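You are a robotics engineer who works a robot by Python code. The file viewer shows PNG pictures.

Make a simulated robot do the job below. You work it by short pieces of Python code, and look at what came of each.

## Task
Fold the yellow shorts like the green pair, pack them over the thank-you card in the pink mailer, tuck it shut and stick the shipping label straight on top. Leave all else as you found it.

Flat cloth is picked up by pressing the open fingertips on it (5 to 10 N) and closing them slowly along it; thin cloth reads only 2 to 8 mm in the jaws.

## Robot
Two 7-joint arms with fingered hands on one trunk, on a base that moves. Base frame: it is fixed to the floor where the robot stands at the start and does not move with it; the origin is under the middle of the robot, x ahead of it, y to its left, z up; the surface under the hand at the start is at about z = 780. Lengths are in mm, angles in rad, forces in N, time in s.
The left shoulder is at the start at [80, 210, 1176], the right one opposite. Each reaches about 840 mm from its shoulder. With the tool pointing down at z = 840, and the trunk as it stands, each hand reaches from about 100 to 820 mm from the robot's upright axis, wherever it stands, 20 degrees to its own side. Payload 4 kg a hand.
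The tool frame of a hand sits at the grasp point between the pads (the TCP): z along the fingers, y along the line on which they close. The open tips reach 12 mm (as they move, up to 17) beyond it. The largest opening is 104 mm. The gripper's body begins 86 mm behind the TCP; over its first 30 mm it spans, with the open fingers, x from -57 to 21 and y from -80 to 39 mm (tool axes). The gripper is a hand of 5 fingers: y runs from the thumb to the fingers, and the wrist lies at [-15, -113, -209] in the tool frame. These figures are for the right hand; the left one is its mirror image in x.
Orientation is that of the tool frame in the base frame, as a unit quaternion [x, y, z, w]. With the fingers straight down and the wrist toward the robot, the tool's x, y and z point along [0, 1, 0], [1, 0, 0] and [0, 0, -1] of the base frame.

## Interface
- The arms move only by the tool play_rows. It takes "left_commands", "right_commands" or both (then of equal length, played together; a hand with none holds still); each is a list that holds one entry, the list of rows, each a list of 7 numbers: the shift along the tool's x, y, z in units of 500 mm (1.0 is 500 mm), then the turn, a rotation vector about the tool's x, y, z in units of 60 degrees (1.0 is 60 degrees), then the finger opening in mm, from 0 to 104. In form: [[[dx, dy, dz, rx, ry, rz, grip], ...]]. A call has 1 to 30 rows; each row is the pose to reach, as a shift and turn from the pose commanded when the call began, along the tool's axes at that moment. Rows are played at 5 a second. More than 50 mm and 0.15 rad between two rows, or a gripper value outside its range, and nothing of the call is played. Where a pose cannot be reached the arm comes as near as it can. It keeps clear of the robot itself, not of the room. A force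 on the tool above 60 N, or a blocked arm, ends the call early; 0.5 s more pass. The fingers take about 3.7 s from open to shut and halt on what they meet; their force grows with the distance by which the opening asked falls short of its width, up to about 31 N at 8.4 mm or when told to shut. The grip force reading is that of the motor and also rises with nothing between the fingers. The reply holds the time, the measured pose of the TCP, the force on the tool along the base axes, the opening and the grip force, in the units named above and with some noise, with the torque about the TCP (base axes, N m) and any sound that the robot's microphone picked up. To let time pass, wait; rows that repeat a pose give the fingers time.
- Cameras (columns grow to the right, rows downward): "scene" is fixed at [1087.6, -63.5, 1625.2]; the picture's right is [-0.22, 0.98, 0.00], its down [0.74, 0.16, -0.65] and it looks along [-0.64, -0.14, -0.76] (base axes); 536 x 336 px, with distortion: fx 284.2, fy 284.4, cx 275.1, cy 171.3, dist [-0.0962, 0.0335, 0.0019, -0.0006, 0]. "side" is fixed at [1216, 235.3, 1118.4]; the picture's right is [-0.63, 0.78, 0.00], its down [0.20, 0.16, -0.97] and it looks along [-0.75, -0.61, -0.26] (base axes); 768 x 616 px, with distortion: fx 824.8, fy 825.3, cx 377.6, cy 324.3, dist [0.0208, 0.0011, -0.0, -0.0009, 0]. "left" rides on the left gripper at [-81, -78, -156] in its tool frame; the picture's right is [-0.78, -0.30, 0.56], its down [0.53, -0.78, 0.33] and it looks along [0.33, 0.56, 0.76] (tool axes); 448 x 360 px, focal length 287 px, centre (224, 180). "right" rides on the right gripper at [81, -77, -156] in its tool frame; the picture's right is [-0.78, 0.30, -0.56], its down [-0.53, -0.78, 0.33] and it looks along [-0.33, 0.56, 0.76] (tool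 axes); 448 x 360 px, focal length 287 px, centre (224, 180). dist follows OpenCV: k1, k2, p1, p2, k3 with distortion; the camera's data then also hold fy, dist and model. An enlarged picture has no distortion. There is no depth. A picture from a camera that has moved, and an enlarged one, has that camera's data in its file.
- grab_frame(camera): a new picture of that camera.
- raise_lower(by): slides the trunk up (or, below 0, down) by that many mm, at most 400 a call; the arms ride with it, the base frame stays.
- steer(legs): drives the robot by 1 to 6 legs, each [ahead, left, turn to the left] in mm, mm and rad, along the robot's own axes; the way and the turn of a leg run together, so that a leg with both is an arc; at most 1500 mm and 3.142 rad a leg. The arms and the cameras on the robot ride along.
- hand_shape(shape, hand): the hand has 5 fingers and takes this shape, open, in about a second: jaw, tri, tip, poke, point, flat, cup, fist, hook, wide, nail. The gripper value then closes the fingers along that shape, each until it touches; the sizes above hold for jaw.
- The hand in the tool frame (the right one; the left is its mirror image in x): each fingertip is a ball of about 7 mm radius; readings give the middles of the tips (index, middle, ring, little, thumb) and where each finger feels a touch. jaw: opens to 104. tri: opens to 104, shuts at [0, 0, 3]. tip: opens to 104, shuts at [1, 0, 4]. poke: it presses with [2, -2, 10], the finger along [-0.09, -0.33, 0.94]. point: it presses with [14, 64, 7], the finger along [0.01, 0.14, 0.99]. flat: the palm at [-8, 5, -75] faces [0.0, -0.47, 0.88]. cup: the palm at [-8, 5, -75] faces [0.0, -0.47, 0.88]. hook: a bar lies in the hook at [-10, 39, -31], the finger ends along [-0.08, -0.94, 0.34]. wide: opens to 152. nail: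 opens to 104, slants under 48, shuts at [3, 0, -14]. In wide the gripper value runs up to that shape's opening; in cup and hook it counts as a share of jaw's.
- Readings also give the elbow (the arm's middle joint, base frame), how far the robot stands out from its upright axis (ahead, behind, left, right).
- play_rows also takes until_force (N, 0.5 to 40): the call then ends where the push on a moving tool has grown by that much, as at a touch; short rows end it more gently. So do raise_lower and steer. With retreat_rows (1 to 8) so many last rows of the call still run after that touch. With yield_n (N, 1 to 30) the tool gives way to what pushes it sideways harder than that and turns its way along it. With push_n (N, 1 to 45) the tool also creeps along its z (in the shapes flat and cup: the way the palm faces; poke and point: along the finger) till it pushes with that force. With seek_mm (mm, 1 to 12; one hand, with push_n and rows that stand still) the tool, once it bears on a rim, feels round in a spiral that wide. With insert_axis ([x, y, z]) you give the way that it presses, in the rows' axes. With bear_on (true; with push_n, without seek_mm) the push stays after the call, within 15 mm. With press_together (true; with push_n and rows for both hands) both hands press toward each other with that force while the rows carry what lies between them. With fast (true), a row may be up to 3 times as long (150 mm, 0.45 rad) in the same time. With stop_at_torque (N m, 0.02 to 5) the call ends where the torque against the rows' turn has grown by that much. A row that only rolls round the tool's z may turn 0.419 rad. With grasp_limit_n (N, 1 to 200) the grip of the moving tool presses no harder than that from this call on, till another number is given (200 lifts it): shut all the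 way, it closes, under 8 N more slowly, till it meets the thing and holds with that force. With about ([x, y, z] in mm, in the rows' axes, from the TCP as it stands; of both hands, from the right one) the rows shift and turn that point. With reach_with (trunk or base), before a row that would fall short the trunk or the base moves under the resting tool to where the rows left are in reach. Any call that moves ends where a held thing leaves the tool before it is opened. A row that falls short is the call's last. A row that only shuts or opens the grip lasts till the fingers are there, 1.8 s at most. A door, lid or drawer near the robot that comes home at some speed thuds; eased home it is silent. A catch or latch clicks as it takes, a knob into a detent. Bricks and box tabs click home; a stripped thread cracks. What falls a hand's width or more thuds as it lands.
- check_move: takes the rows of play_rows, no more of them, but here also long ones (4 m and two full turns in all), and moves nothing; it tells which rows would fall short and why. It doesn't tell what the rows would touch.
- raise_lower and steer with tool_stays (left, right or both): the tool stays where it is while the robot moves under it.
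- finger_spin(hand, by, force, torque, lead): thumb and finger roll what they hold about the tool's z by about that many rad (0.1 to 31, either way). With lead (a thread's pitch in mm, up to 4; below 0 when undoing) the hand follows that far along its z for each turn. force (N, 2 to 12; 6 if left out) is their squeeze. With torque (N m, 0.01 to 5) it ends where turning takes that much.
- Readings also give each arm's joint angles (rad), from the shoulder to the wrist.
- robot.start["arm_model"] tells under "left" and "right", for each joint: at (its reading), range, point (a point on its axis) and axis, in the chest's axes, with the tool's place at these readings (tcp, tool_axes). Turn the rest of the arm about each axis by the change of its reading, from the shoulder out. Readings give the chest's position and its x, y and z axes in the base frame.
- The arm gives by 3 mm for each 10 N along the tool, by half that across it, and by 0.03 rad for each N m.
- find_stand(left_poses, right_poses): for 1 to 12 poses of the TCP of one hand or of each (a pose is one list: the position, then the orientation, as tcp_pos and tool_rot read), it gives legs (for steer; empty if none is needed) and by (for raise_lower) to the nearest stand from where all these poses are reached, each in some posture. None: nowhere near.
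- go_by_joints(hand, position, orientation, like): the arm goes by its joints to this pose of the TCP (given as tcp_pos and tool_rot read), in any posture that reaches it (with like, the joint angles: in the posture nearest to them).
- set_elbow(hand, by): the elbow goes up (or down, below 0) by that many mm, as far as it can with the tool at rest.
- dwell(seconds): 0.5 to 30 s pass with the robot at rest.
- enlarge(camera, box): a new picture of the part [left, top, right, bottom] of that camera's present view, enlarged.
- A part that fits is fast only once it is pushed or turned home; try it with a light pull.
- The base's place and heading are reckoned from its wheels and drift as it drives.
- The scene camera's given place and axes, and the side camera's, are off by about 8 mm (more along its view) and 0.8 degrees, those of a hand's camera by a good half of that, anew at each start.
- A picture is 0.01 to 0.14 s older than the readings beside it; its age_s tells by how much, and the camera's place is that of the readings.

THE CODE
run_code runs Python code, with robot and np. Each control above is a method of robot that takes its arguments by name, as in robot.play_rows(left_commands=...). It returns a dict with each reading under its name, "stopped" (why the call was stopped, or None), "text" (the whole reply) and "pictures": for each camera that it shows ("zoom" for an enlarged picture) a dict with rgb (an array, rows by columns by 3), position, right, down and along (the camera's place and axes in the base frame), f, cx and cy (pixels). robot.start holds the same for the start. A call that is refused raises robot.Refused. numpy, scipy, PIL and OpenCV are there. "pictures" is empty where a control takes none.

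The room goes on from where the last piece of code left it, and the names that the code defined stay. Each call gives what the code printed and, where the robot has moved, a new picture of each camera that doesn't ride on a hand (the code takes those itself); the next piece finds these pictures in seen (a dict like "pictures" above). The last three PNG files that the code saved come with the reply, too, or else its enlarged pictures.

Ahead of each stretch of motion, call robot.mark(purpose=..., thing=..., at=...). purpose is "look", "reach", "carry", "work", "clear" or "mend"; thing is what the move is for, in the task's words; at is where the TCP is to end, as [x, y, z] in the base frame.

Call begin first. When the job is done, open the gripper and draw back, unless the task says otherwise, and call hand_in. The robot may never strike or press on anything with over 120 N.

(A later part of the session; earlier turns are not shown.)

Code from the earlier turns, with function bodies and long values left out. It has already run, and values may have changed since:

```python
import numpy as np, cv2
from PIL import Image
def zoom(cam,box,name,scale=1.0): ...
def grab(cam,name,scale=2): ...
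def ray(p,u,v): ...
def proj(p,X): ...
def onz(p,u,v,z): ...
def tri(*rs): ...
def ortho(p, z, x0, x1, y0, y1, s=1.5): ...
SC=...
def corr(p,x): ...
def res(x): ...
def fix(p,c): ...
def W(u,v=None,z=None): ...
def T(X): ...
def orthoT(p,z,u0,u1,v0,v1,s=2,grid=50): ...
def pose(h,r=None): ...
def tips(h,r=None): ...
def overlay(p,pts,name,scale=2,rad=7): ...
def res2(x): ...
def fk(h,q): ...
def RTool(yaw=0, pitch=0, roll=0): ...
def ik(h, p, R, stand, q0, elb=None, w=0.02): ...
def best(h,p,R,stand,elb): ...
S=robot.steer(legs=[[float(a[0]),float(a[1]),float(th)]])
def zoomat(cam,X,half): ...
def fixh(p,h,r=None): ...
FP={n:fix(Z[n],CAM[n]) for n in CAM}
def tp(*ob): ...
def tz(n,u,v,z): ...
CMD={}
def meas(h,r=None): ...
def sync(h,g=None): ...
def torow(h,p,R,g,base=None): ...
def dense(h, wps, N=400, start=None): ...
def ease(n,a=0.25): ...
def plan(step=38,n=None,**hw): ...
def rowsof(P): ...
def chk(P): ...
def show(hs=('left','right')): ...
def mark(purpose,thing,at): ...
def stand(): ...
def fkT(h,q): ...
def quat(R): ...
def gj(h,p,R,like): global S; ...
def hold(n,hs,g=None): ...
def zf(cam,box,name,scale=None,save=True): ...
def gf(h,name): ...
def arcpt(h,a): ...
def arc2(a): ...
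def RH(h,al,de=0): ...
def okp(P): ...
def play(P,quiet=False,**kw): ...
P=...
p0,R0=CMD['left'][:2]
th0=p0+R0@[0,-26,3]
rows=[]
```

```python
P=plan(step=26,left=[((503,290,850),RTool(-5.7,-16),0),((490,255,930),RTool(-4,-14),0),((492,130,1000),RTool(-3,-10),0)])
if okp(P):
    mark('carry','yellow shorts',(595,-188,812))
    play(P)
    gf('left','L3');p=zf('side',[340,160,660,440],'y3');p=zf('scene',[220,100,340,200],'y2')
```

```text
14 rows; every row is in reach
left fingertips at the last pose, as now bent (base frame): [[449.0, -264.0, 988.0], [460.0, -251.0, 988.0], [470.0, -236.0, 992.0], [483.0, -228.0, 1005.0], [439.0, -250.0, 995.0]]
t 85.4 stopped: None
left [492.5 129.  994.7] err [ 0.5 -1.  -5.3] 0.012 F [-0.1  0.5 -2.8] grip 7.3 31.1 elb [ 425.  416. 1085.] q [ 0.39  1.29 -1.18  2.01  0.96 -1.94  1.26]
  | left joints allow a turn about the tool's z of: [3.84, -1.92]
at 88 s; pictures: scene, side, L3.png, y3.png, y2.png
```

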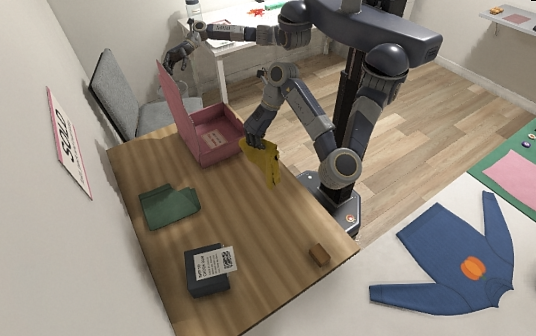

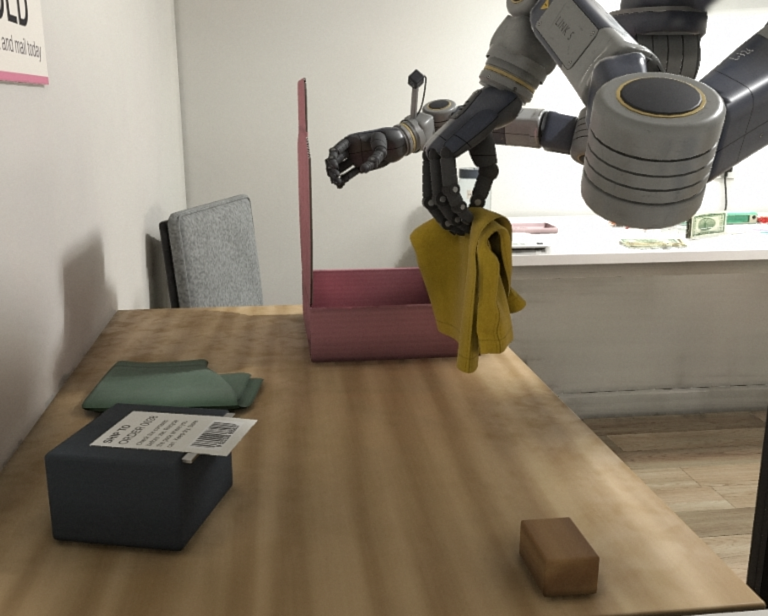

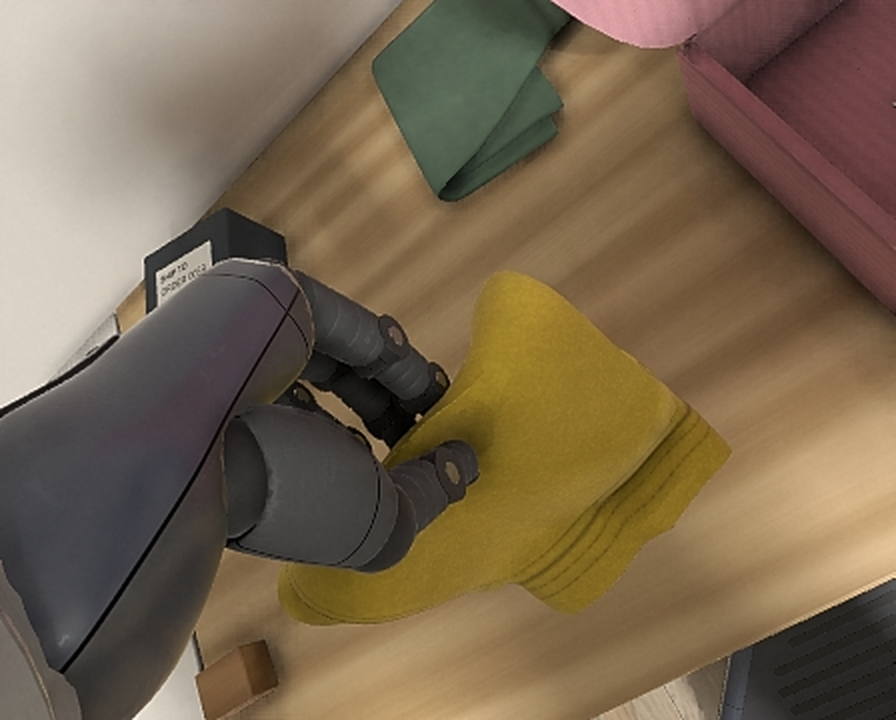

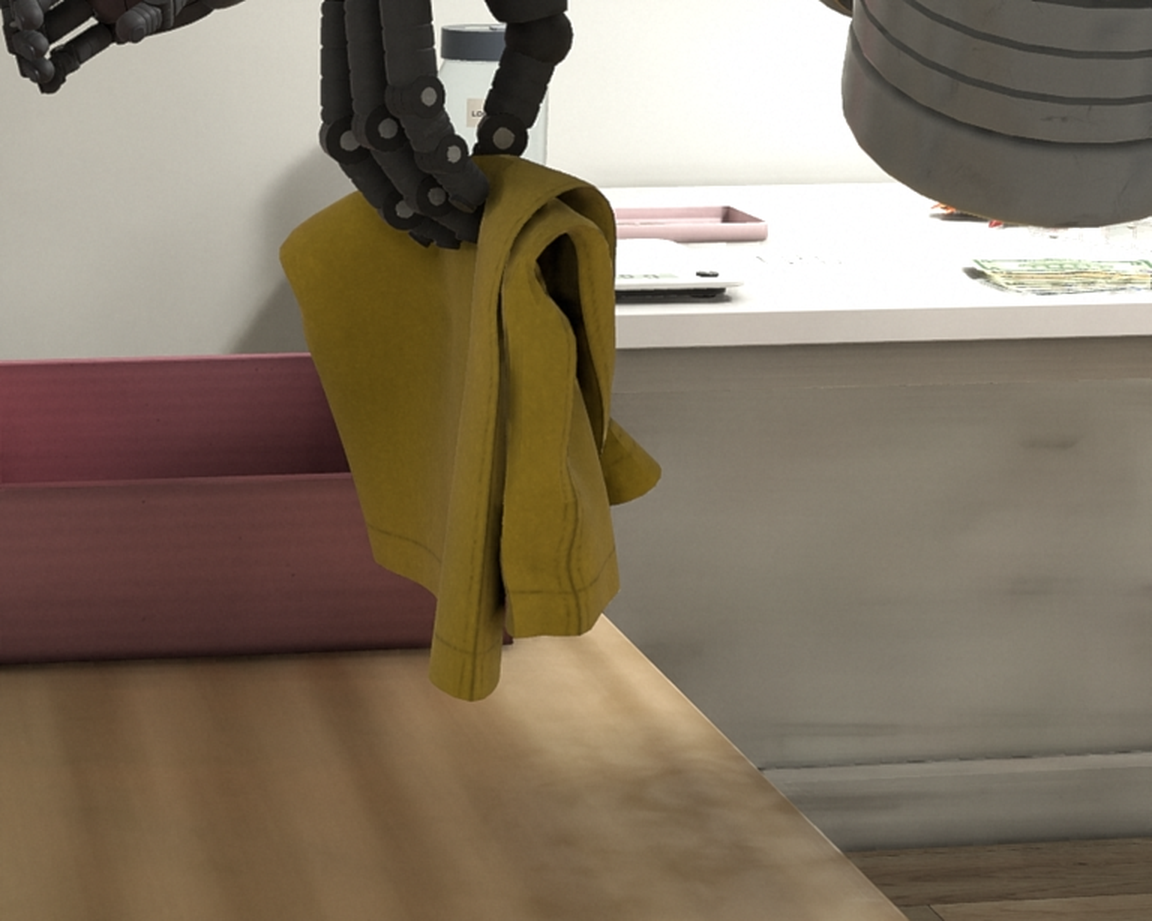

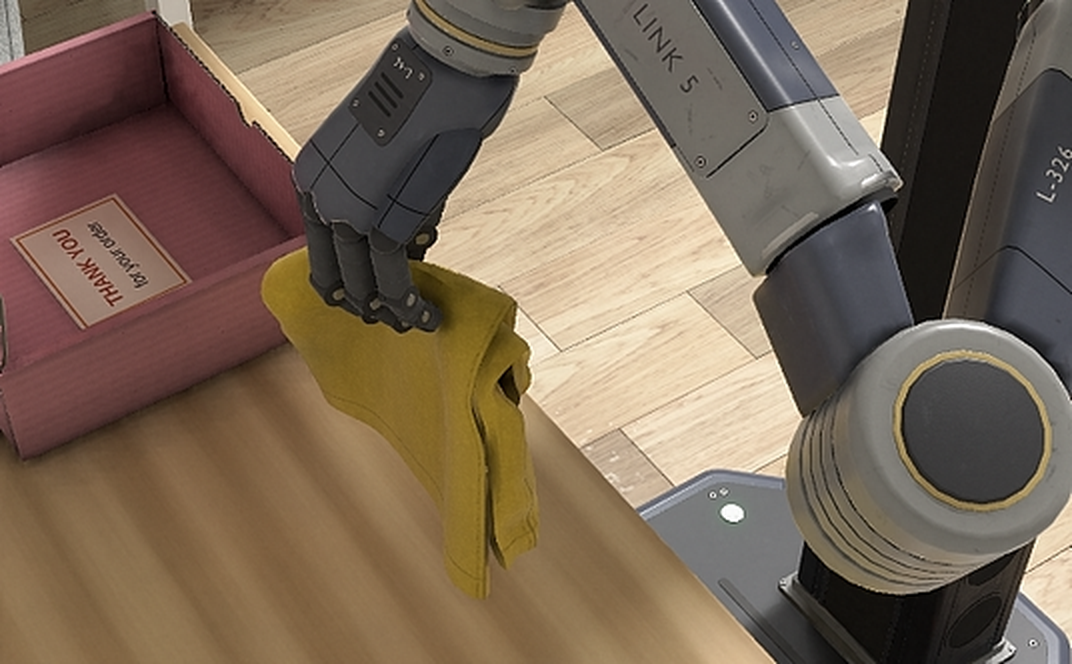

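```python
pc=meas('left')[0]
for nm,ob in [('hem out',[('y3',470,698),('y2',483,598)]),('hem in',[('y3',375,560),('y2',330,403)]),('nose in',[('y3',282,252),('y2',262,290),('L3',497,272)]),('waist out',[('y3',660,472),('L3',572,611)]),('nose out',[('y3',590,185),('y2',515,305)]),('upper hem',[('y3',582,633),('y2',535,550)])]:
    X,e=tp(*ob);print(nm,X-pc,e)
for z in(860,870,880): print(tz('L3',731,452,z)-pc,tz('L3',675,528,z)-pc)
```

```text
hem out [  24.01  101.07 -139.2 ] [0.1 0.1]
hem in [  20.91  -62.23 -139.6 ] [0.1 0.1]
nose in [ 59.41 -48.13 -21.4 ] [1.2 1.2 0.8]
waist out [-58.79  18.77 -89.4 ] [1. 1.]
nose out [-20.59  59.97  14.  ] [1. 1.]
upper hem [  -8.99  102.27 -119.5 ] [1.6 1.6]
[ -31.29  -73.73 -134.7 ] [ -48.19  -31.73 -134.7 ]
[ -31.99  -74.03 -124.7 ] [ -48.39  -33.33 -124.7 ]
[ -32.79  -74.33 -114.7 ] [ -48.59  -35.03 -114.7 ]
at 88 s; pictures: none, as the robot has not moved
```

```python
sync('left')
P1=plan(step=32,left=[((496,20,1018),RTool(-3,-10),0),((498,-170,1018),None,0),((498,-210,985),None,0),((495,-211,942),None,0),((481,-211,927),None,0)])
if okp(P1):
    play(P1)
    p=zf('side',[320,170,520,380],'y3');p=zf('scene',[175,80,285,175],'y2');gf('left','L3')
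```

```text
17 rows; every row is in reach
left fingertips at the last pose, as now bent (base frame): [[204.0, -501.0, 920.0], [214.0, -487.0, 921.0], [224.0, -471.0, 925.0], [237.0, -463.0, 938.0], [193.0, -488.0, 928.0]]
t 91.3 stopped: None
left [ 480.2 -211.1  927. ] err [-0.8 -0.1  0. ] 0.0 F [ 1.9  1.5 -3.5] grip 7.3 31.2 elb [ 411.  112. 1152.] q [-0.71  1.5  -1.5   0.84  1.   -1.52  1.49]
  | left joints allow a turn about the tool's z of: [2.094, -0.524]
at 92 s; pictures: scene, side, y3.png, y2.png, L3.png
```

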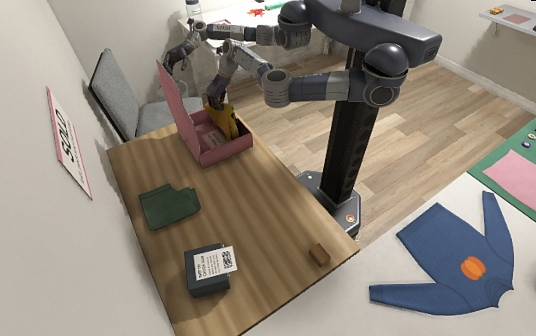

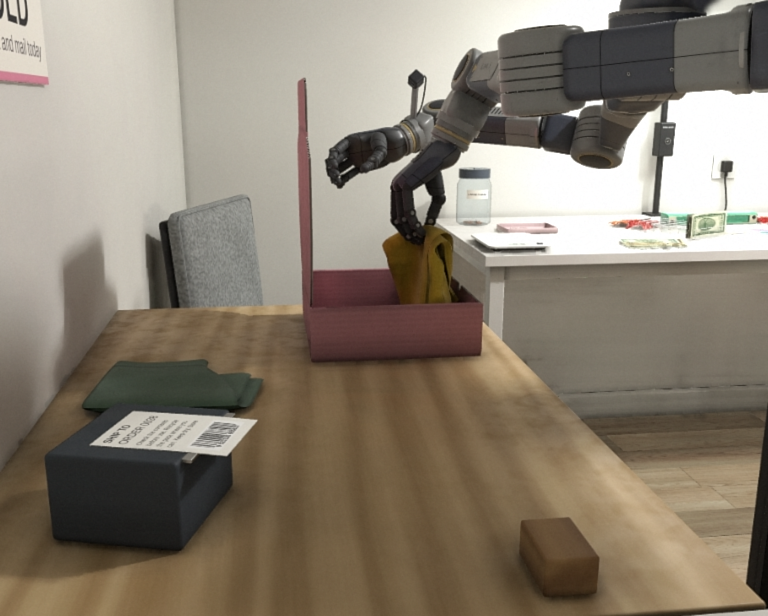

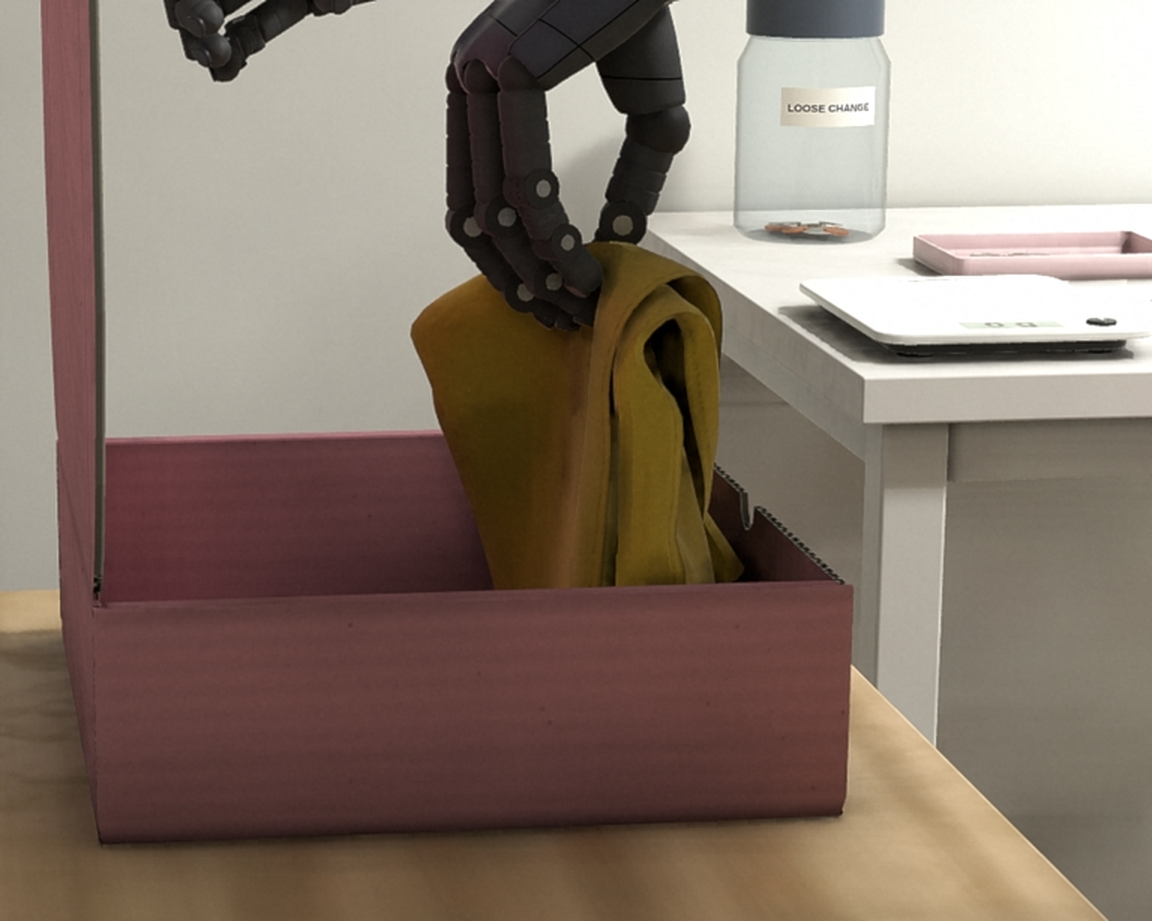

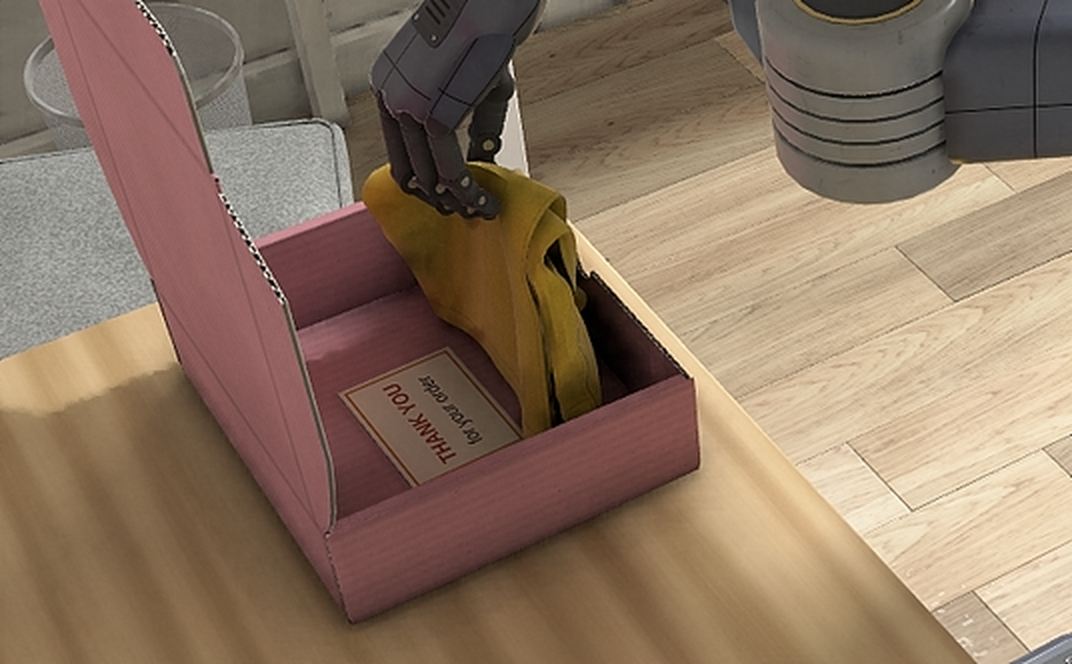

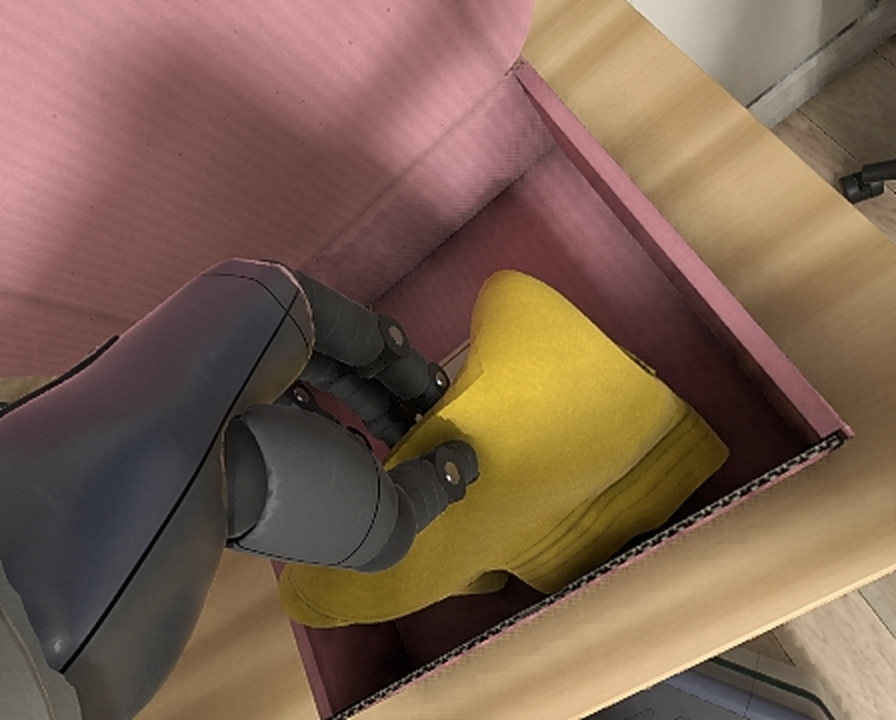

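```python
P=plan(n=14,left=[((497,-211,918),RTool(-3,-10),0),((528,-211,900),RTool(-3,-9),0),((560,-211,870),RTool(-3,-5),0),((581,-211,838),RTool(-3,0),0),((588,-211,813),RTool(-3,4),0)])
if okp(P):
    play(P)
    p=zf('scene',[180,90,270,172],'y2');gf('left','L3')
```

```text
14 rows; every row is in reach
left fingertips at the last pose, as now bent (base frame): [[282.0, -577.0, 810.0], [291.0, -562.0, 810.0], [301.0, -546.0, 813.0], [312.0, -536.0, 826.0], [270.0, -563.0, 813.0]]
t 95.4 stopped: None
left [ 587.8 -211.7  813.1] err [-0.2 -0.7  0.1] 0.006 F [ 1.   1.5 -0.3] grip 7.0 30.9 elb [ 384.   94. 1096.] q [-0.82  1.3  -1.64  0.42  0.77 -1.1   1.47]
  | left joints allow a turn about the tool's z of: [1.571, -0.175]
at 95 s; pictures: scene, side, y2.png, L3.png
```

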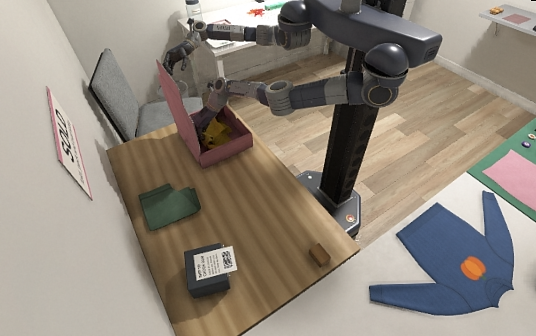

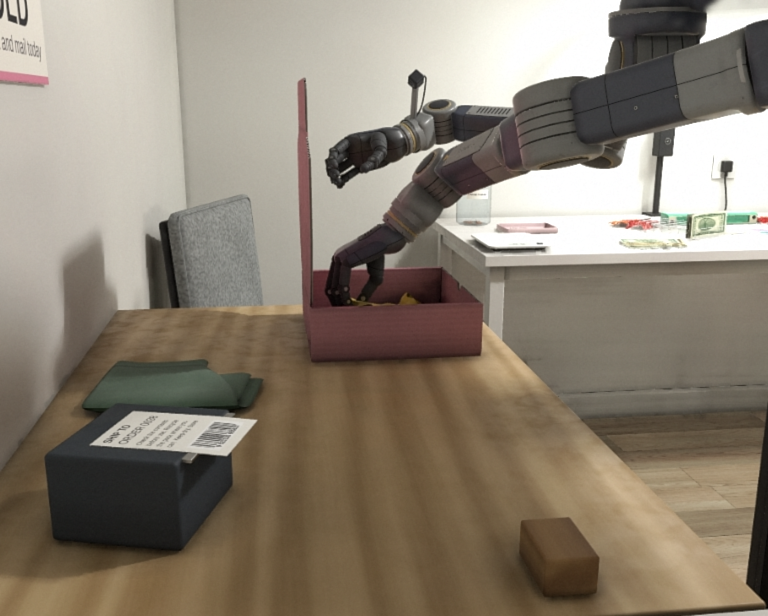

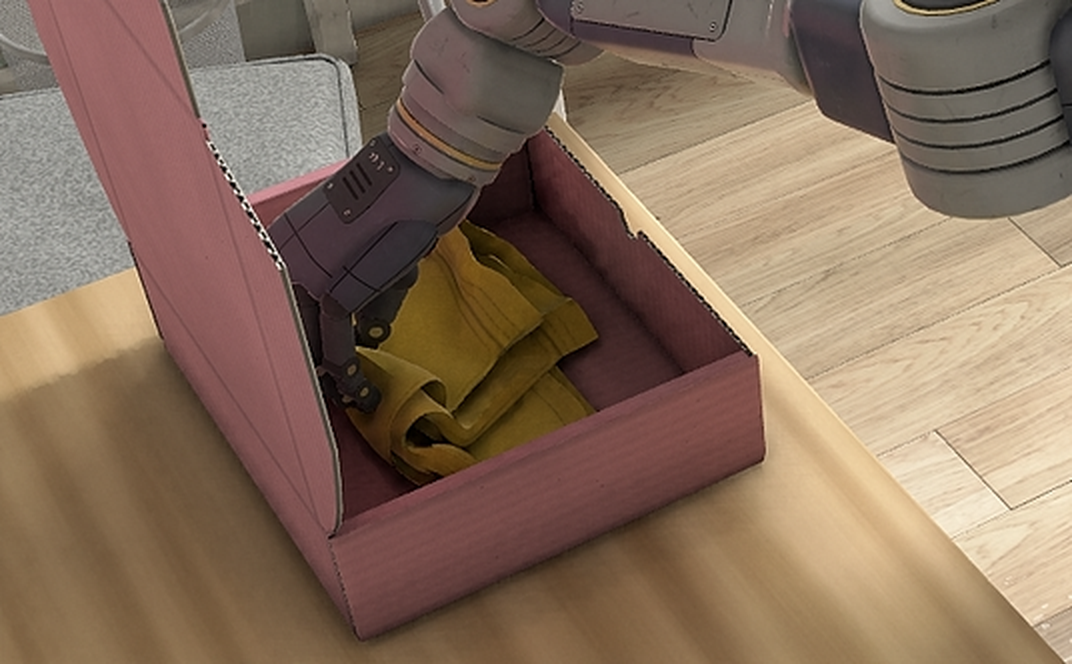

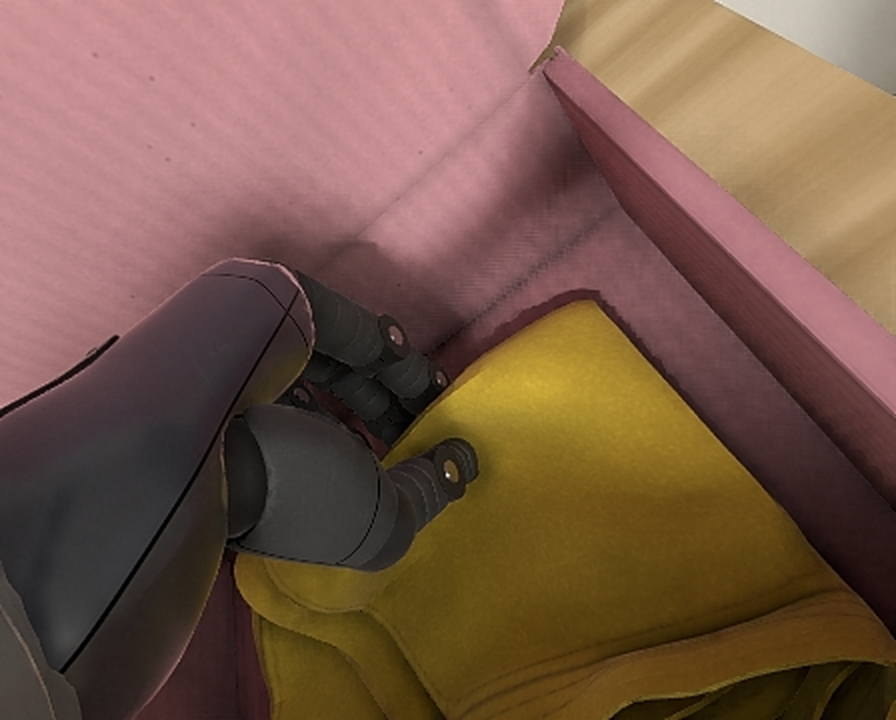

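```python
mark('clear','yellow shorts',(565,-185,905))
P=plan(n=11,left=[((591,-211,813),RTool(-3,6),22),((595,-211,818),RTool(-3,9),44),((594,-211,845),RTool(-3,10),46),((565,-185,905),RTool(-8,10),46)])
if okp(P):
    play(P)
    p=zf('scene',[180,90,270,172],'y2');gf('left','L3');p=zf('side',[290,230,500,380],'y3')
```

```text
11 rows; every row is in reach
left fingertips at the last pose, as now bent (base frame): [[281.0, -543.0, 903.0], [293.0, -529.0, 903.0], [303.0, -513.0, 905.0], [315.0, -503.0, 919.0], [272.0, -528.0, 905.0]]
t 98.1 stopped: None
left [ 565.1 -184.7  904.7] err [ 0.1  0.3 -0.3] 0.004 F [-3.   1.  -1.9] grip 45.6 0.0 elb [ 434.  149. 1148.] q [-0.56  1.47 -1.73  1.    0.73 -1.33  1.61]
  | left joints allow a turn about the tool's z of: [2.094, -0.873]
at 98 s; pictures: scene, side, y2.png, L3.png, y3.png
```

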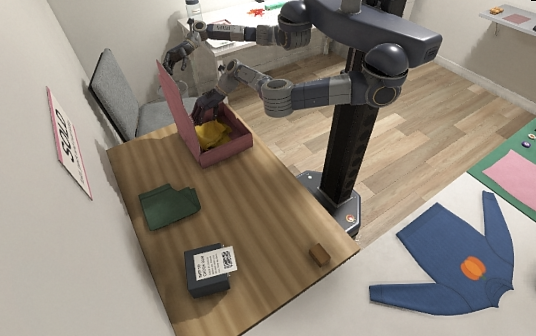

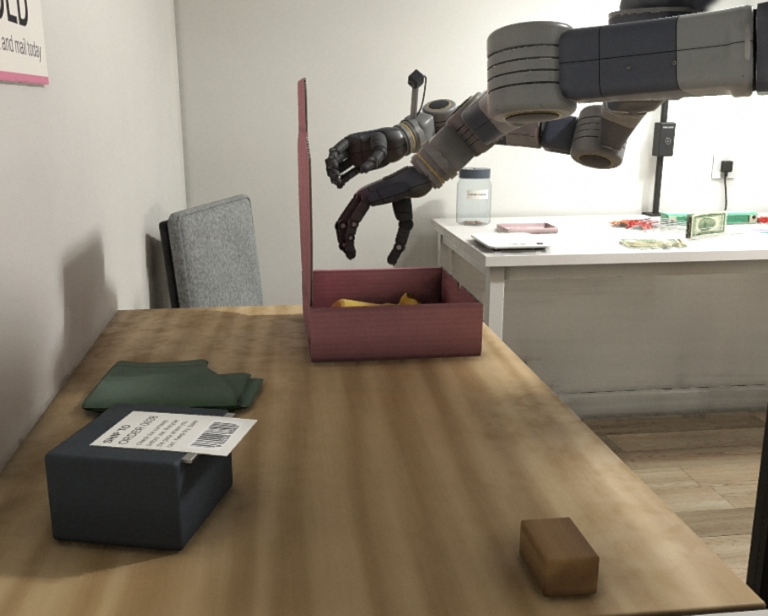

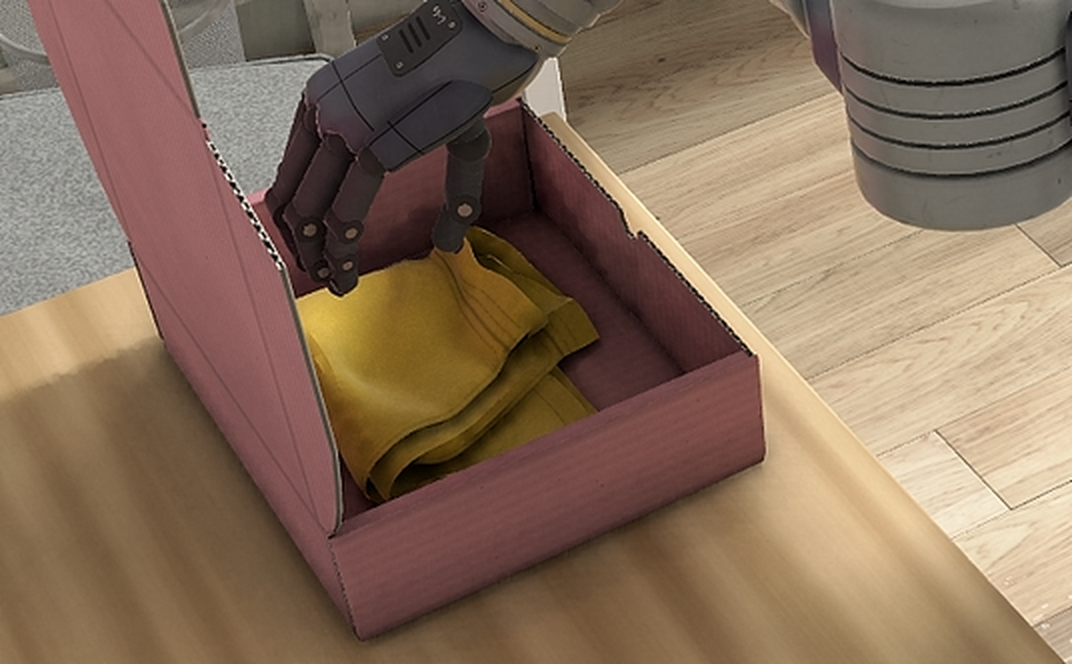

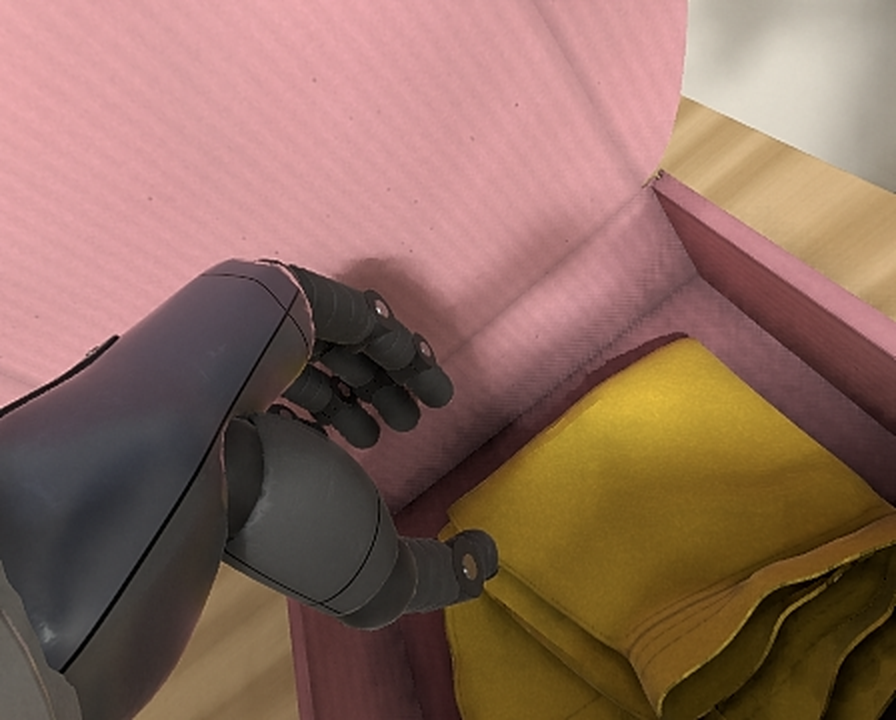

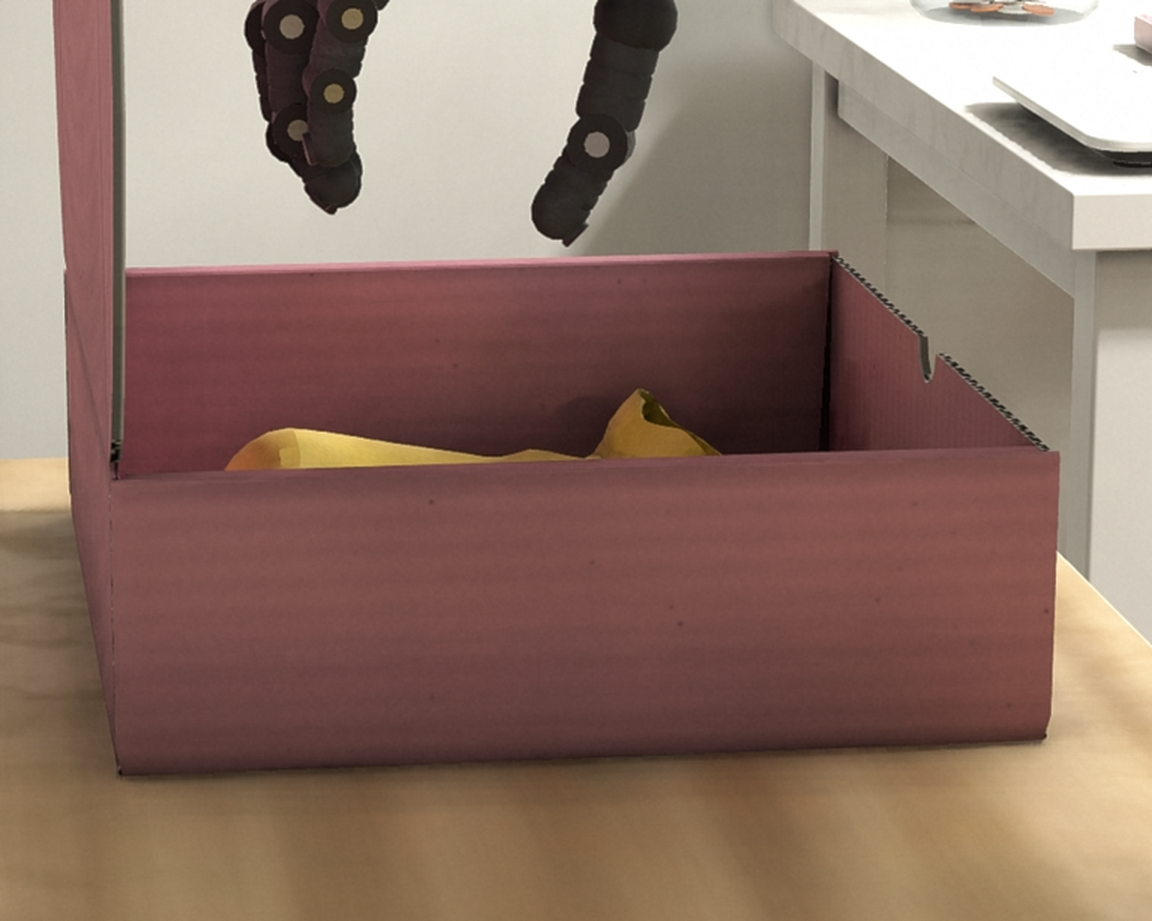

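```python
print('waist outer top',tp(('y2',548,318),('L3',662,714)))
print('nose in',tp(('y3',290,429),('L3',688,345)))
o,d=ray(FP['y3'],640/1.5,390/1.5);o=T(o);d=T(d)
for v in(-270,-285): print('tip',o+d*(v-o[1])/d[1])
print(tz('y2',598,337,787),tz('y2',598,412,787),tz('y2',385,502,795))
Image.fromarray(orthoT(FP['L3'],805,420,680,-340,-40,3)).save('oy.png')
p=zf('scene',[200,115,245,155],'y4');gf('right','R3')
```

```text
waist outer top (array([ 489. , -184.4,  817.6]), array([2., 2.]))
nose in (array([ 602. , -278.2,  817.2]), array([2.3, 2.3]))
tip [ 497.43 -270.    826.38]
tip [ 494.94 -285.    822.94]
[ 458.2 -187.4  787. ] [ 487. -133.  787.] [ 614.6 -125.3  795. ]
at 98 s; pictures: oy.png, y4.png, R3.png
```

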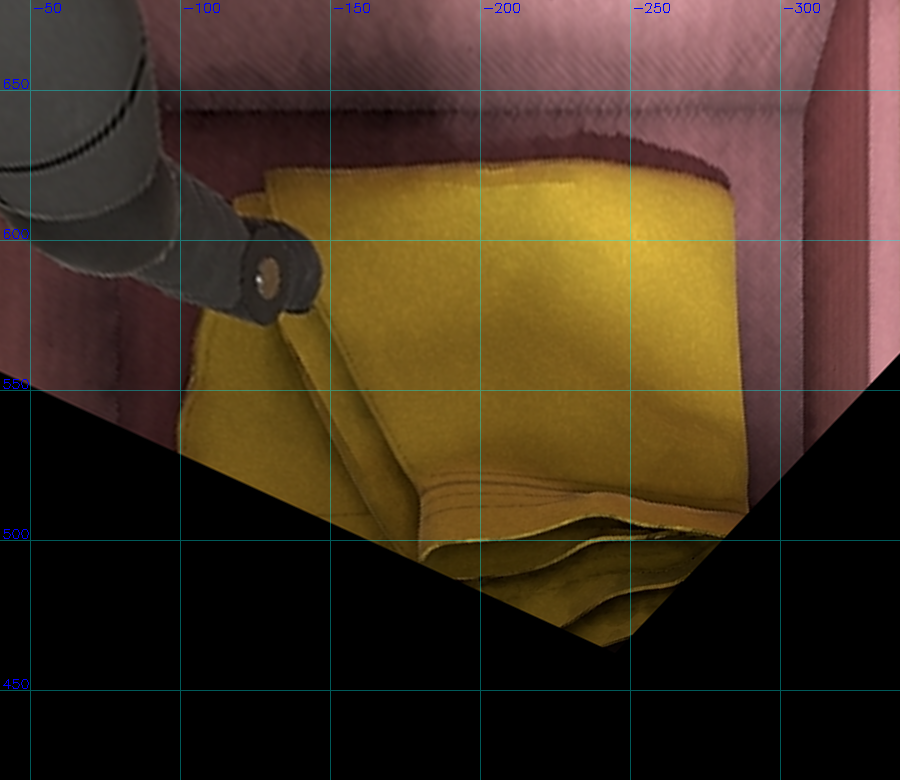

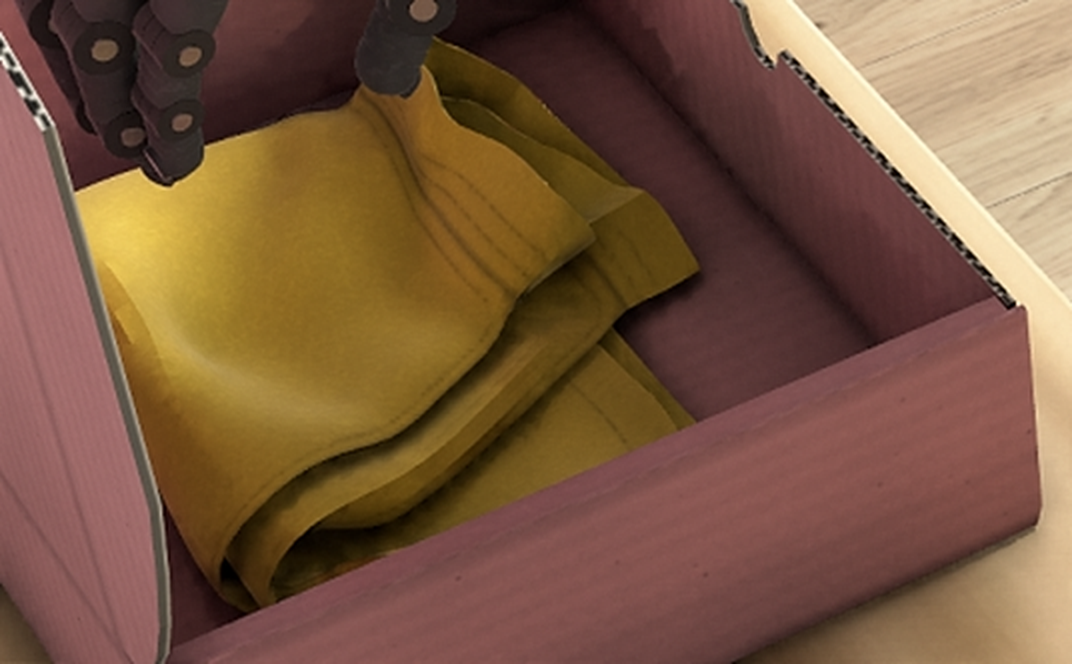

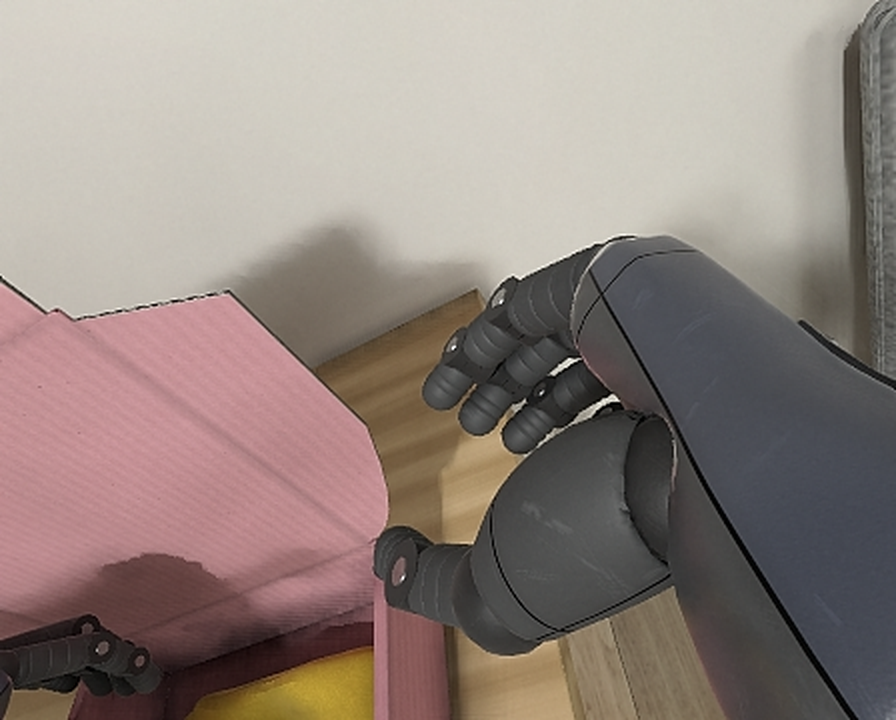

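```python
R=RTool(-18,0);yd=R[:,1];p0=np.array([561,-236,808.])
P=plan(n=18,left=[(p0+[0,0,40],R,60),(p0,R,60)]);P=plan(step=22,left=[(p0+[0,0,40],R,60),(p0,R,60)])
if okp(P):
    mark('work','yellow shorts',p0)
    play(P,quiet=True)
    rows=[(p0-yd*(g-60)/2+[0,0,-min(3,(g-60)/5)],R,g) for g in(66,72,78,84,90,96,102,102)]
    play({'left':rows})
    p=zf('scene',[185,100,265,165],'y4');gf('left','L3')
```

```text
7 rows; every row is in reach
left fingertips at the last pose, as now bent (base frame): [[248.0, -588.0, 804.0], [263.0, -580.0, 804.0], [278.0, -573.0, 808.0], [292.0, -567.0, 820.0], [224.0, -532.0, 805.0]]
t 102.0 stopped: None
left [ 541.3 -229.5  805.1] err [0.3 0.  0.1] 0.007 F [-0.2 -0.1  0.8] grip 97.5 0.0 elb [ 397.  110. 1097.] q [-0.74  1.3  -1.67  0.62  0.83 -1.04  1.33]
  | left joints allow a turn about the tool's z of: [1.396, -0.349]
at 102 s; pictures: scene, side, y4.png, L3.png
```

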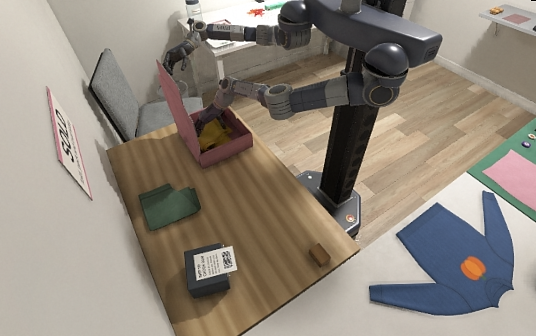

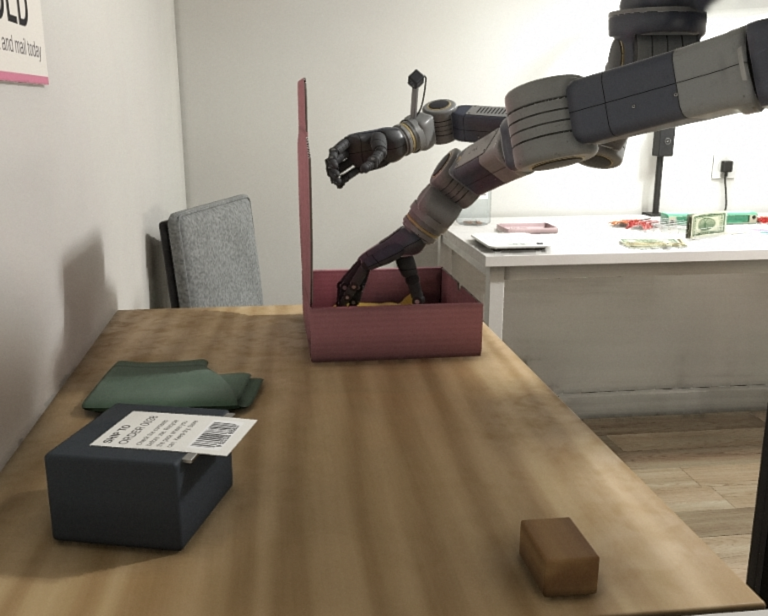

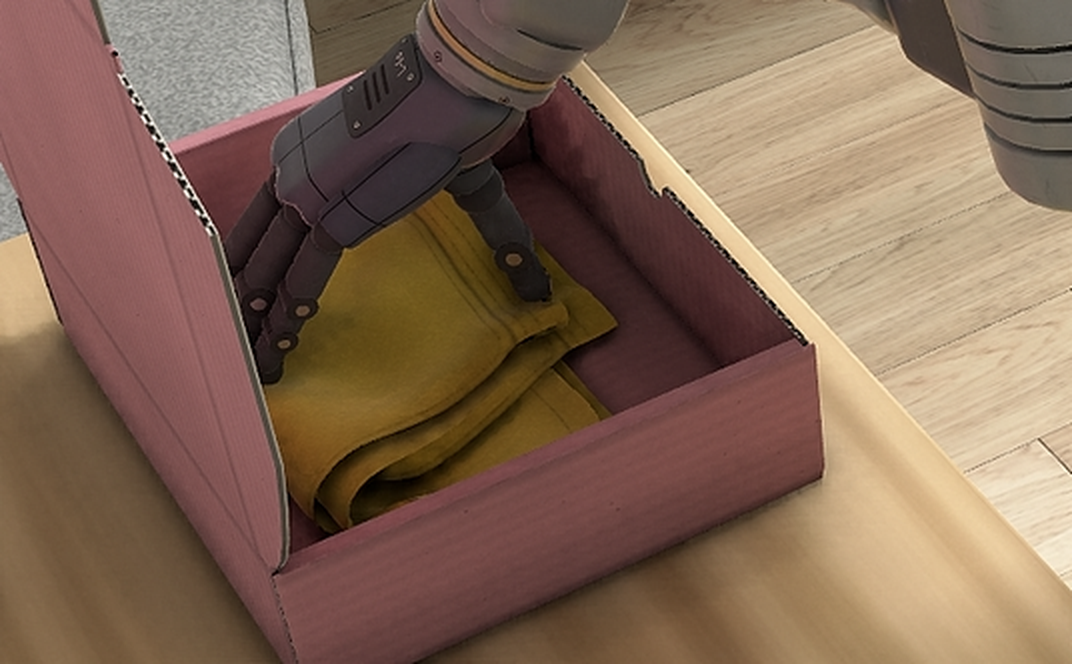

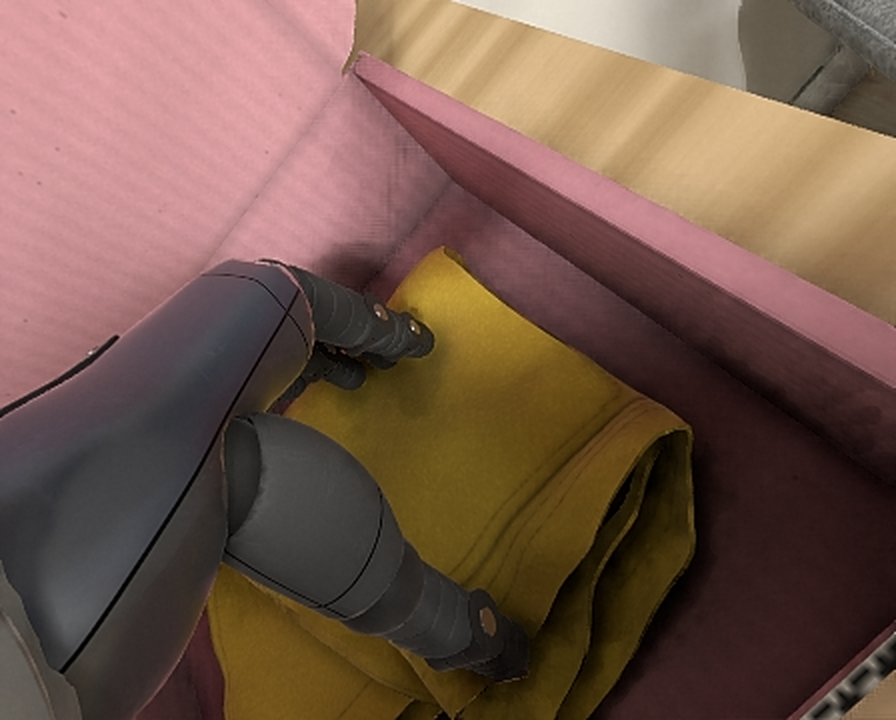

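```python
def tu(n,u,v,U):
    o,d=ray(FP[n],u/SC[n],v/SC[n]);o=T(o);d=T(d);return (o+d*(U-o[0])/d[0]).round(1)
print('far wing corner',tu('R3',230,291,659.5),'crease top',tu('R3',72,320,659.5),'crease low',tu('R3',365,530,659.5),'edge',tu('R3',358,415,659.5))
VC=-189.3;HW=121.5;UL=661.
def wing(h,be,al,g,r=42,z=1022,de=25,gap=None):
    sg=1 if h=='left' else -1;b=np.radians(be)
    C=np.array([UL,VC+sg*HW,z]);e=np.array([-np.sin(b),sg*np.cos(b),0]);n=np.array([np.cos(b),sg*np.sin(b),0])
    R=RH(h,al,de);ge=max(g,3) if gap is None else gap
    return [C+r*e+8.5*n-R@[-6*sg,7+ge/2,4],R,g]
G={h:wing(h,5,75,40,gap=3) for h in('left','right')}
pre={h:[G[h][0]-62*G[h][1][:,2],G[h][1],40] for h in G}
print(G['left'][0],G['right'][0],pre['left'][0],pre['right'][0])
sync('left');sync('right')
P=plan(left=[((541,-222,870),RTool(-18,0),90),((545,-110,945),RTool(-32,15),70),((575,25,1025),RH('left',68,38),48),pre['left']],right=[pre['right']])
if okp(P):
    mark('reach','pink mailer',G['left'][0])
    play(P)
    gf('left','L3');gf('right','R3');p=zf('scene',[150,60,270,170],'y4')
```

```text
far wing corner [ 659.5 -376.  1058.4] crease top [ 659.5 -312.4 1080.8] crease low [ 659.5 -318.2  874.9] edge [ 659.5 -376.2  967.4]
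[ 656.    -21.47 1018.25] [ 656.   -357.13 1018.25] [ 641.46   32.81 1044.45] [ 641.46 -411.41 1044.45]
25 rows; every row is in reach
left fingertips at the last pose, as now bent (base frame): [[530.0, -455.0, 1047.0], [538.0, -451.0, 1032.0], [541.0, -441.0, 1019.0], [551.0, -419.0, 1012.0], [432.0, -396.0, 1044.0]]
right fingertips at the last pose, as now bent (base frame): [[194.0, -761.0, 1049.0], [189.0, -765.0, 1033.0], [180.0, -771.0, 1019.0], [167.0, -782.0, 1012.0], [164.0, -716.0, 1043.0]]
t 107.6 stopped: None
left [ 643.4   32.5 1043.2] err [ 1.9 -0.3 -1.3] 0.011 F [-3.6  5.9 -5. ] grip 40.2 0.1 elb [ 376.  467. 1051.] q [ 0.63  1.15 -1.46  1.84  0.43 -0.75  2.09]
right [ 641.5 -411.3 1044.9] err [0.  0.1 0.4] 0.004 F [-0.9 -0.2 -2.6] grip 41.3 0.1 elb [ 220. -418. 1096.] q [ 1.36  1.32 -1.24  0.81  2.35 -1.25 -0.09]
  | left joints allow a turn about the tool's z of: [6.283, -2.094]
  | right joints allow a turn about the tool's z of: [1.571, -0.698]
at 108 s; pictures: scene, side, L3.png, R3.png, y4.png
```

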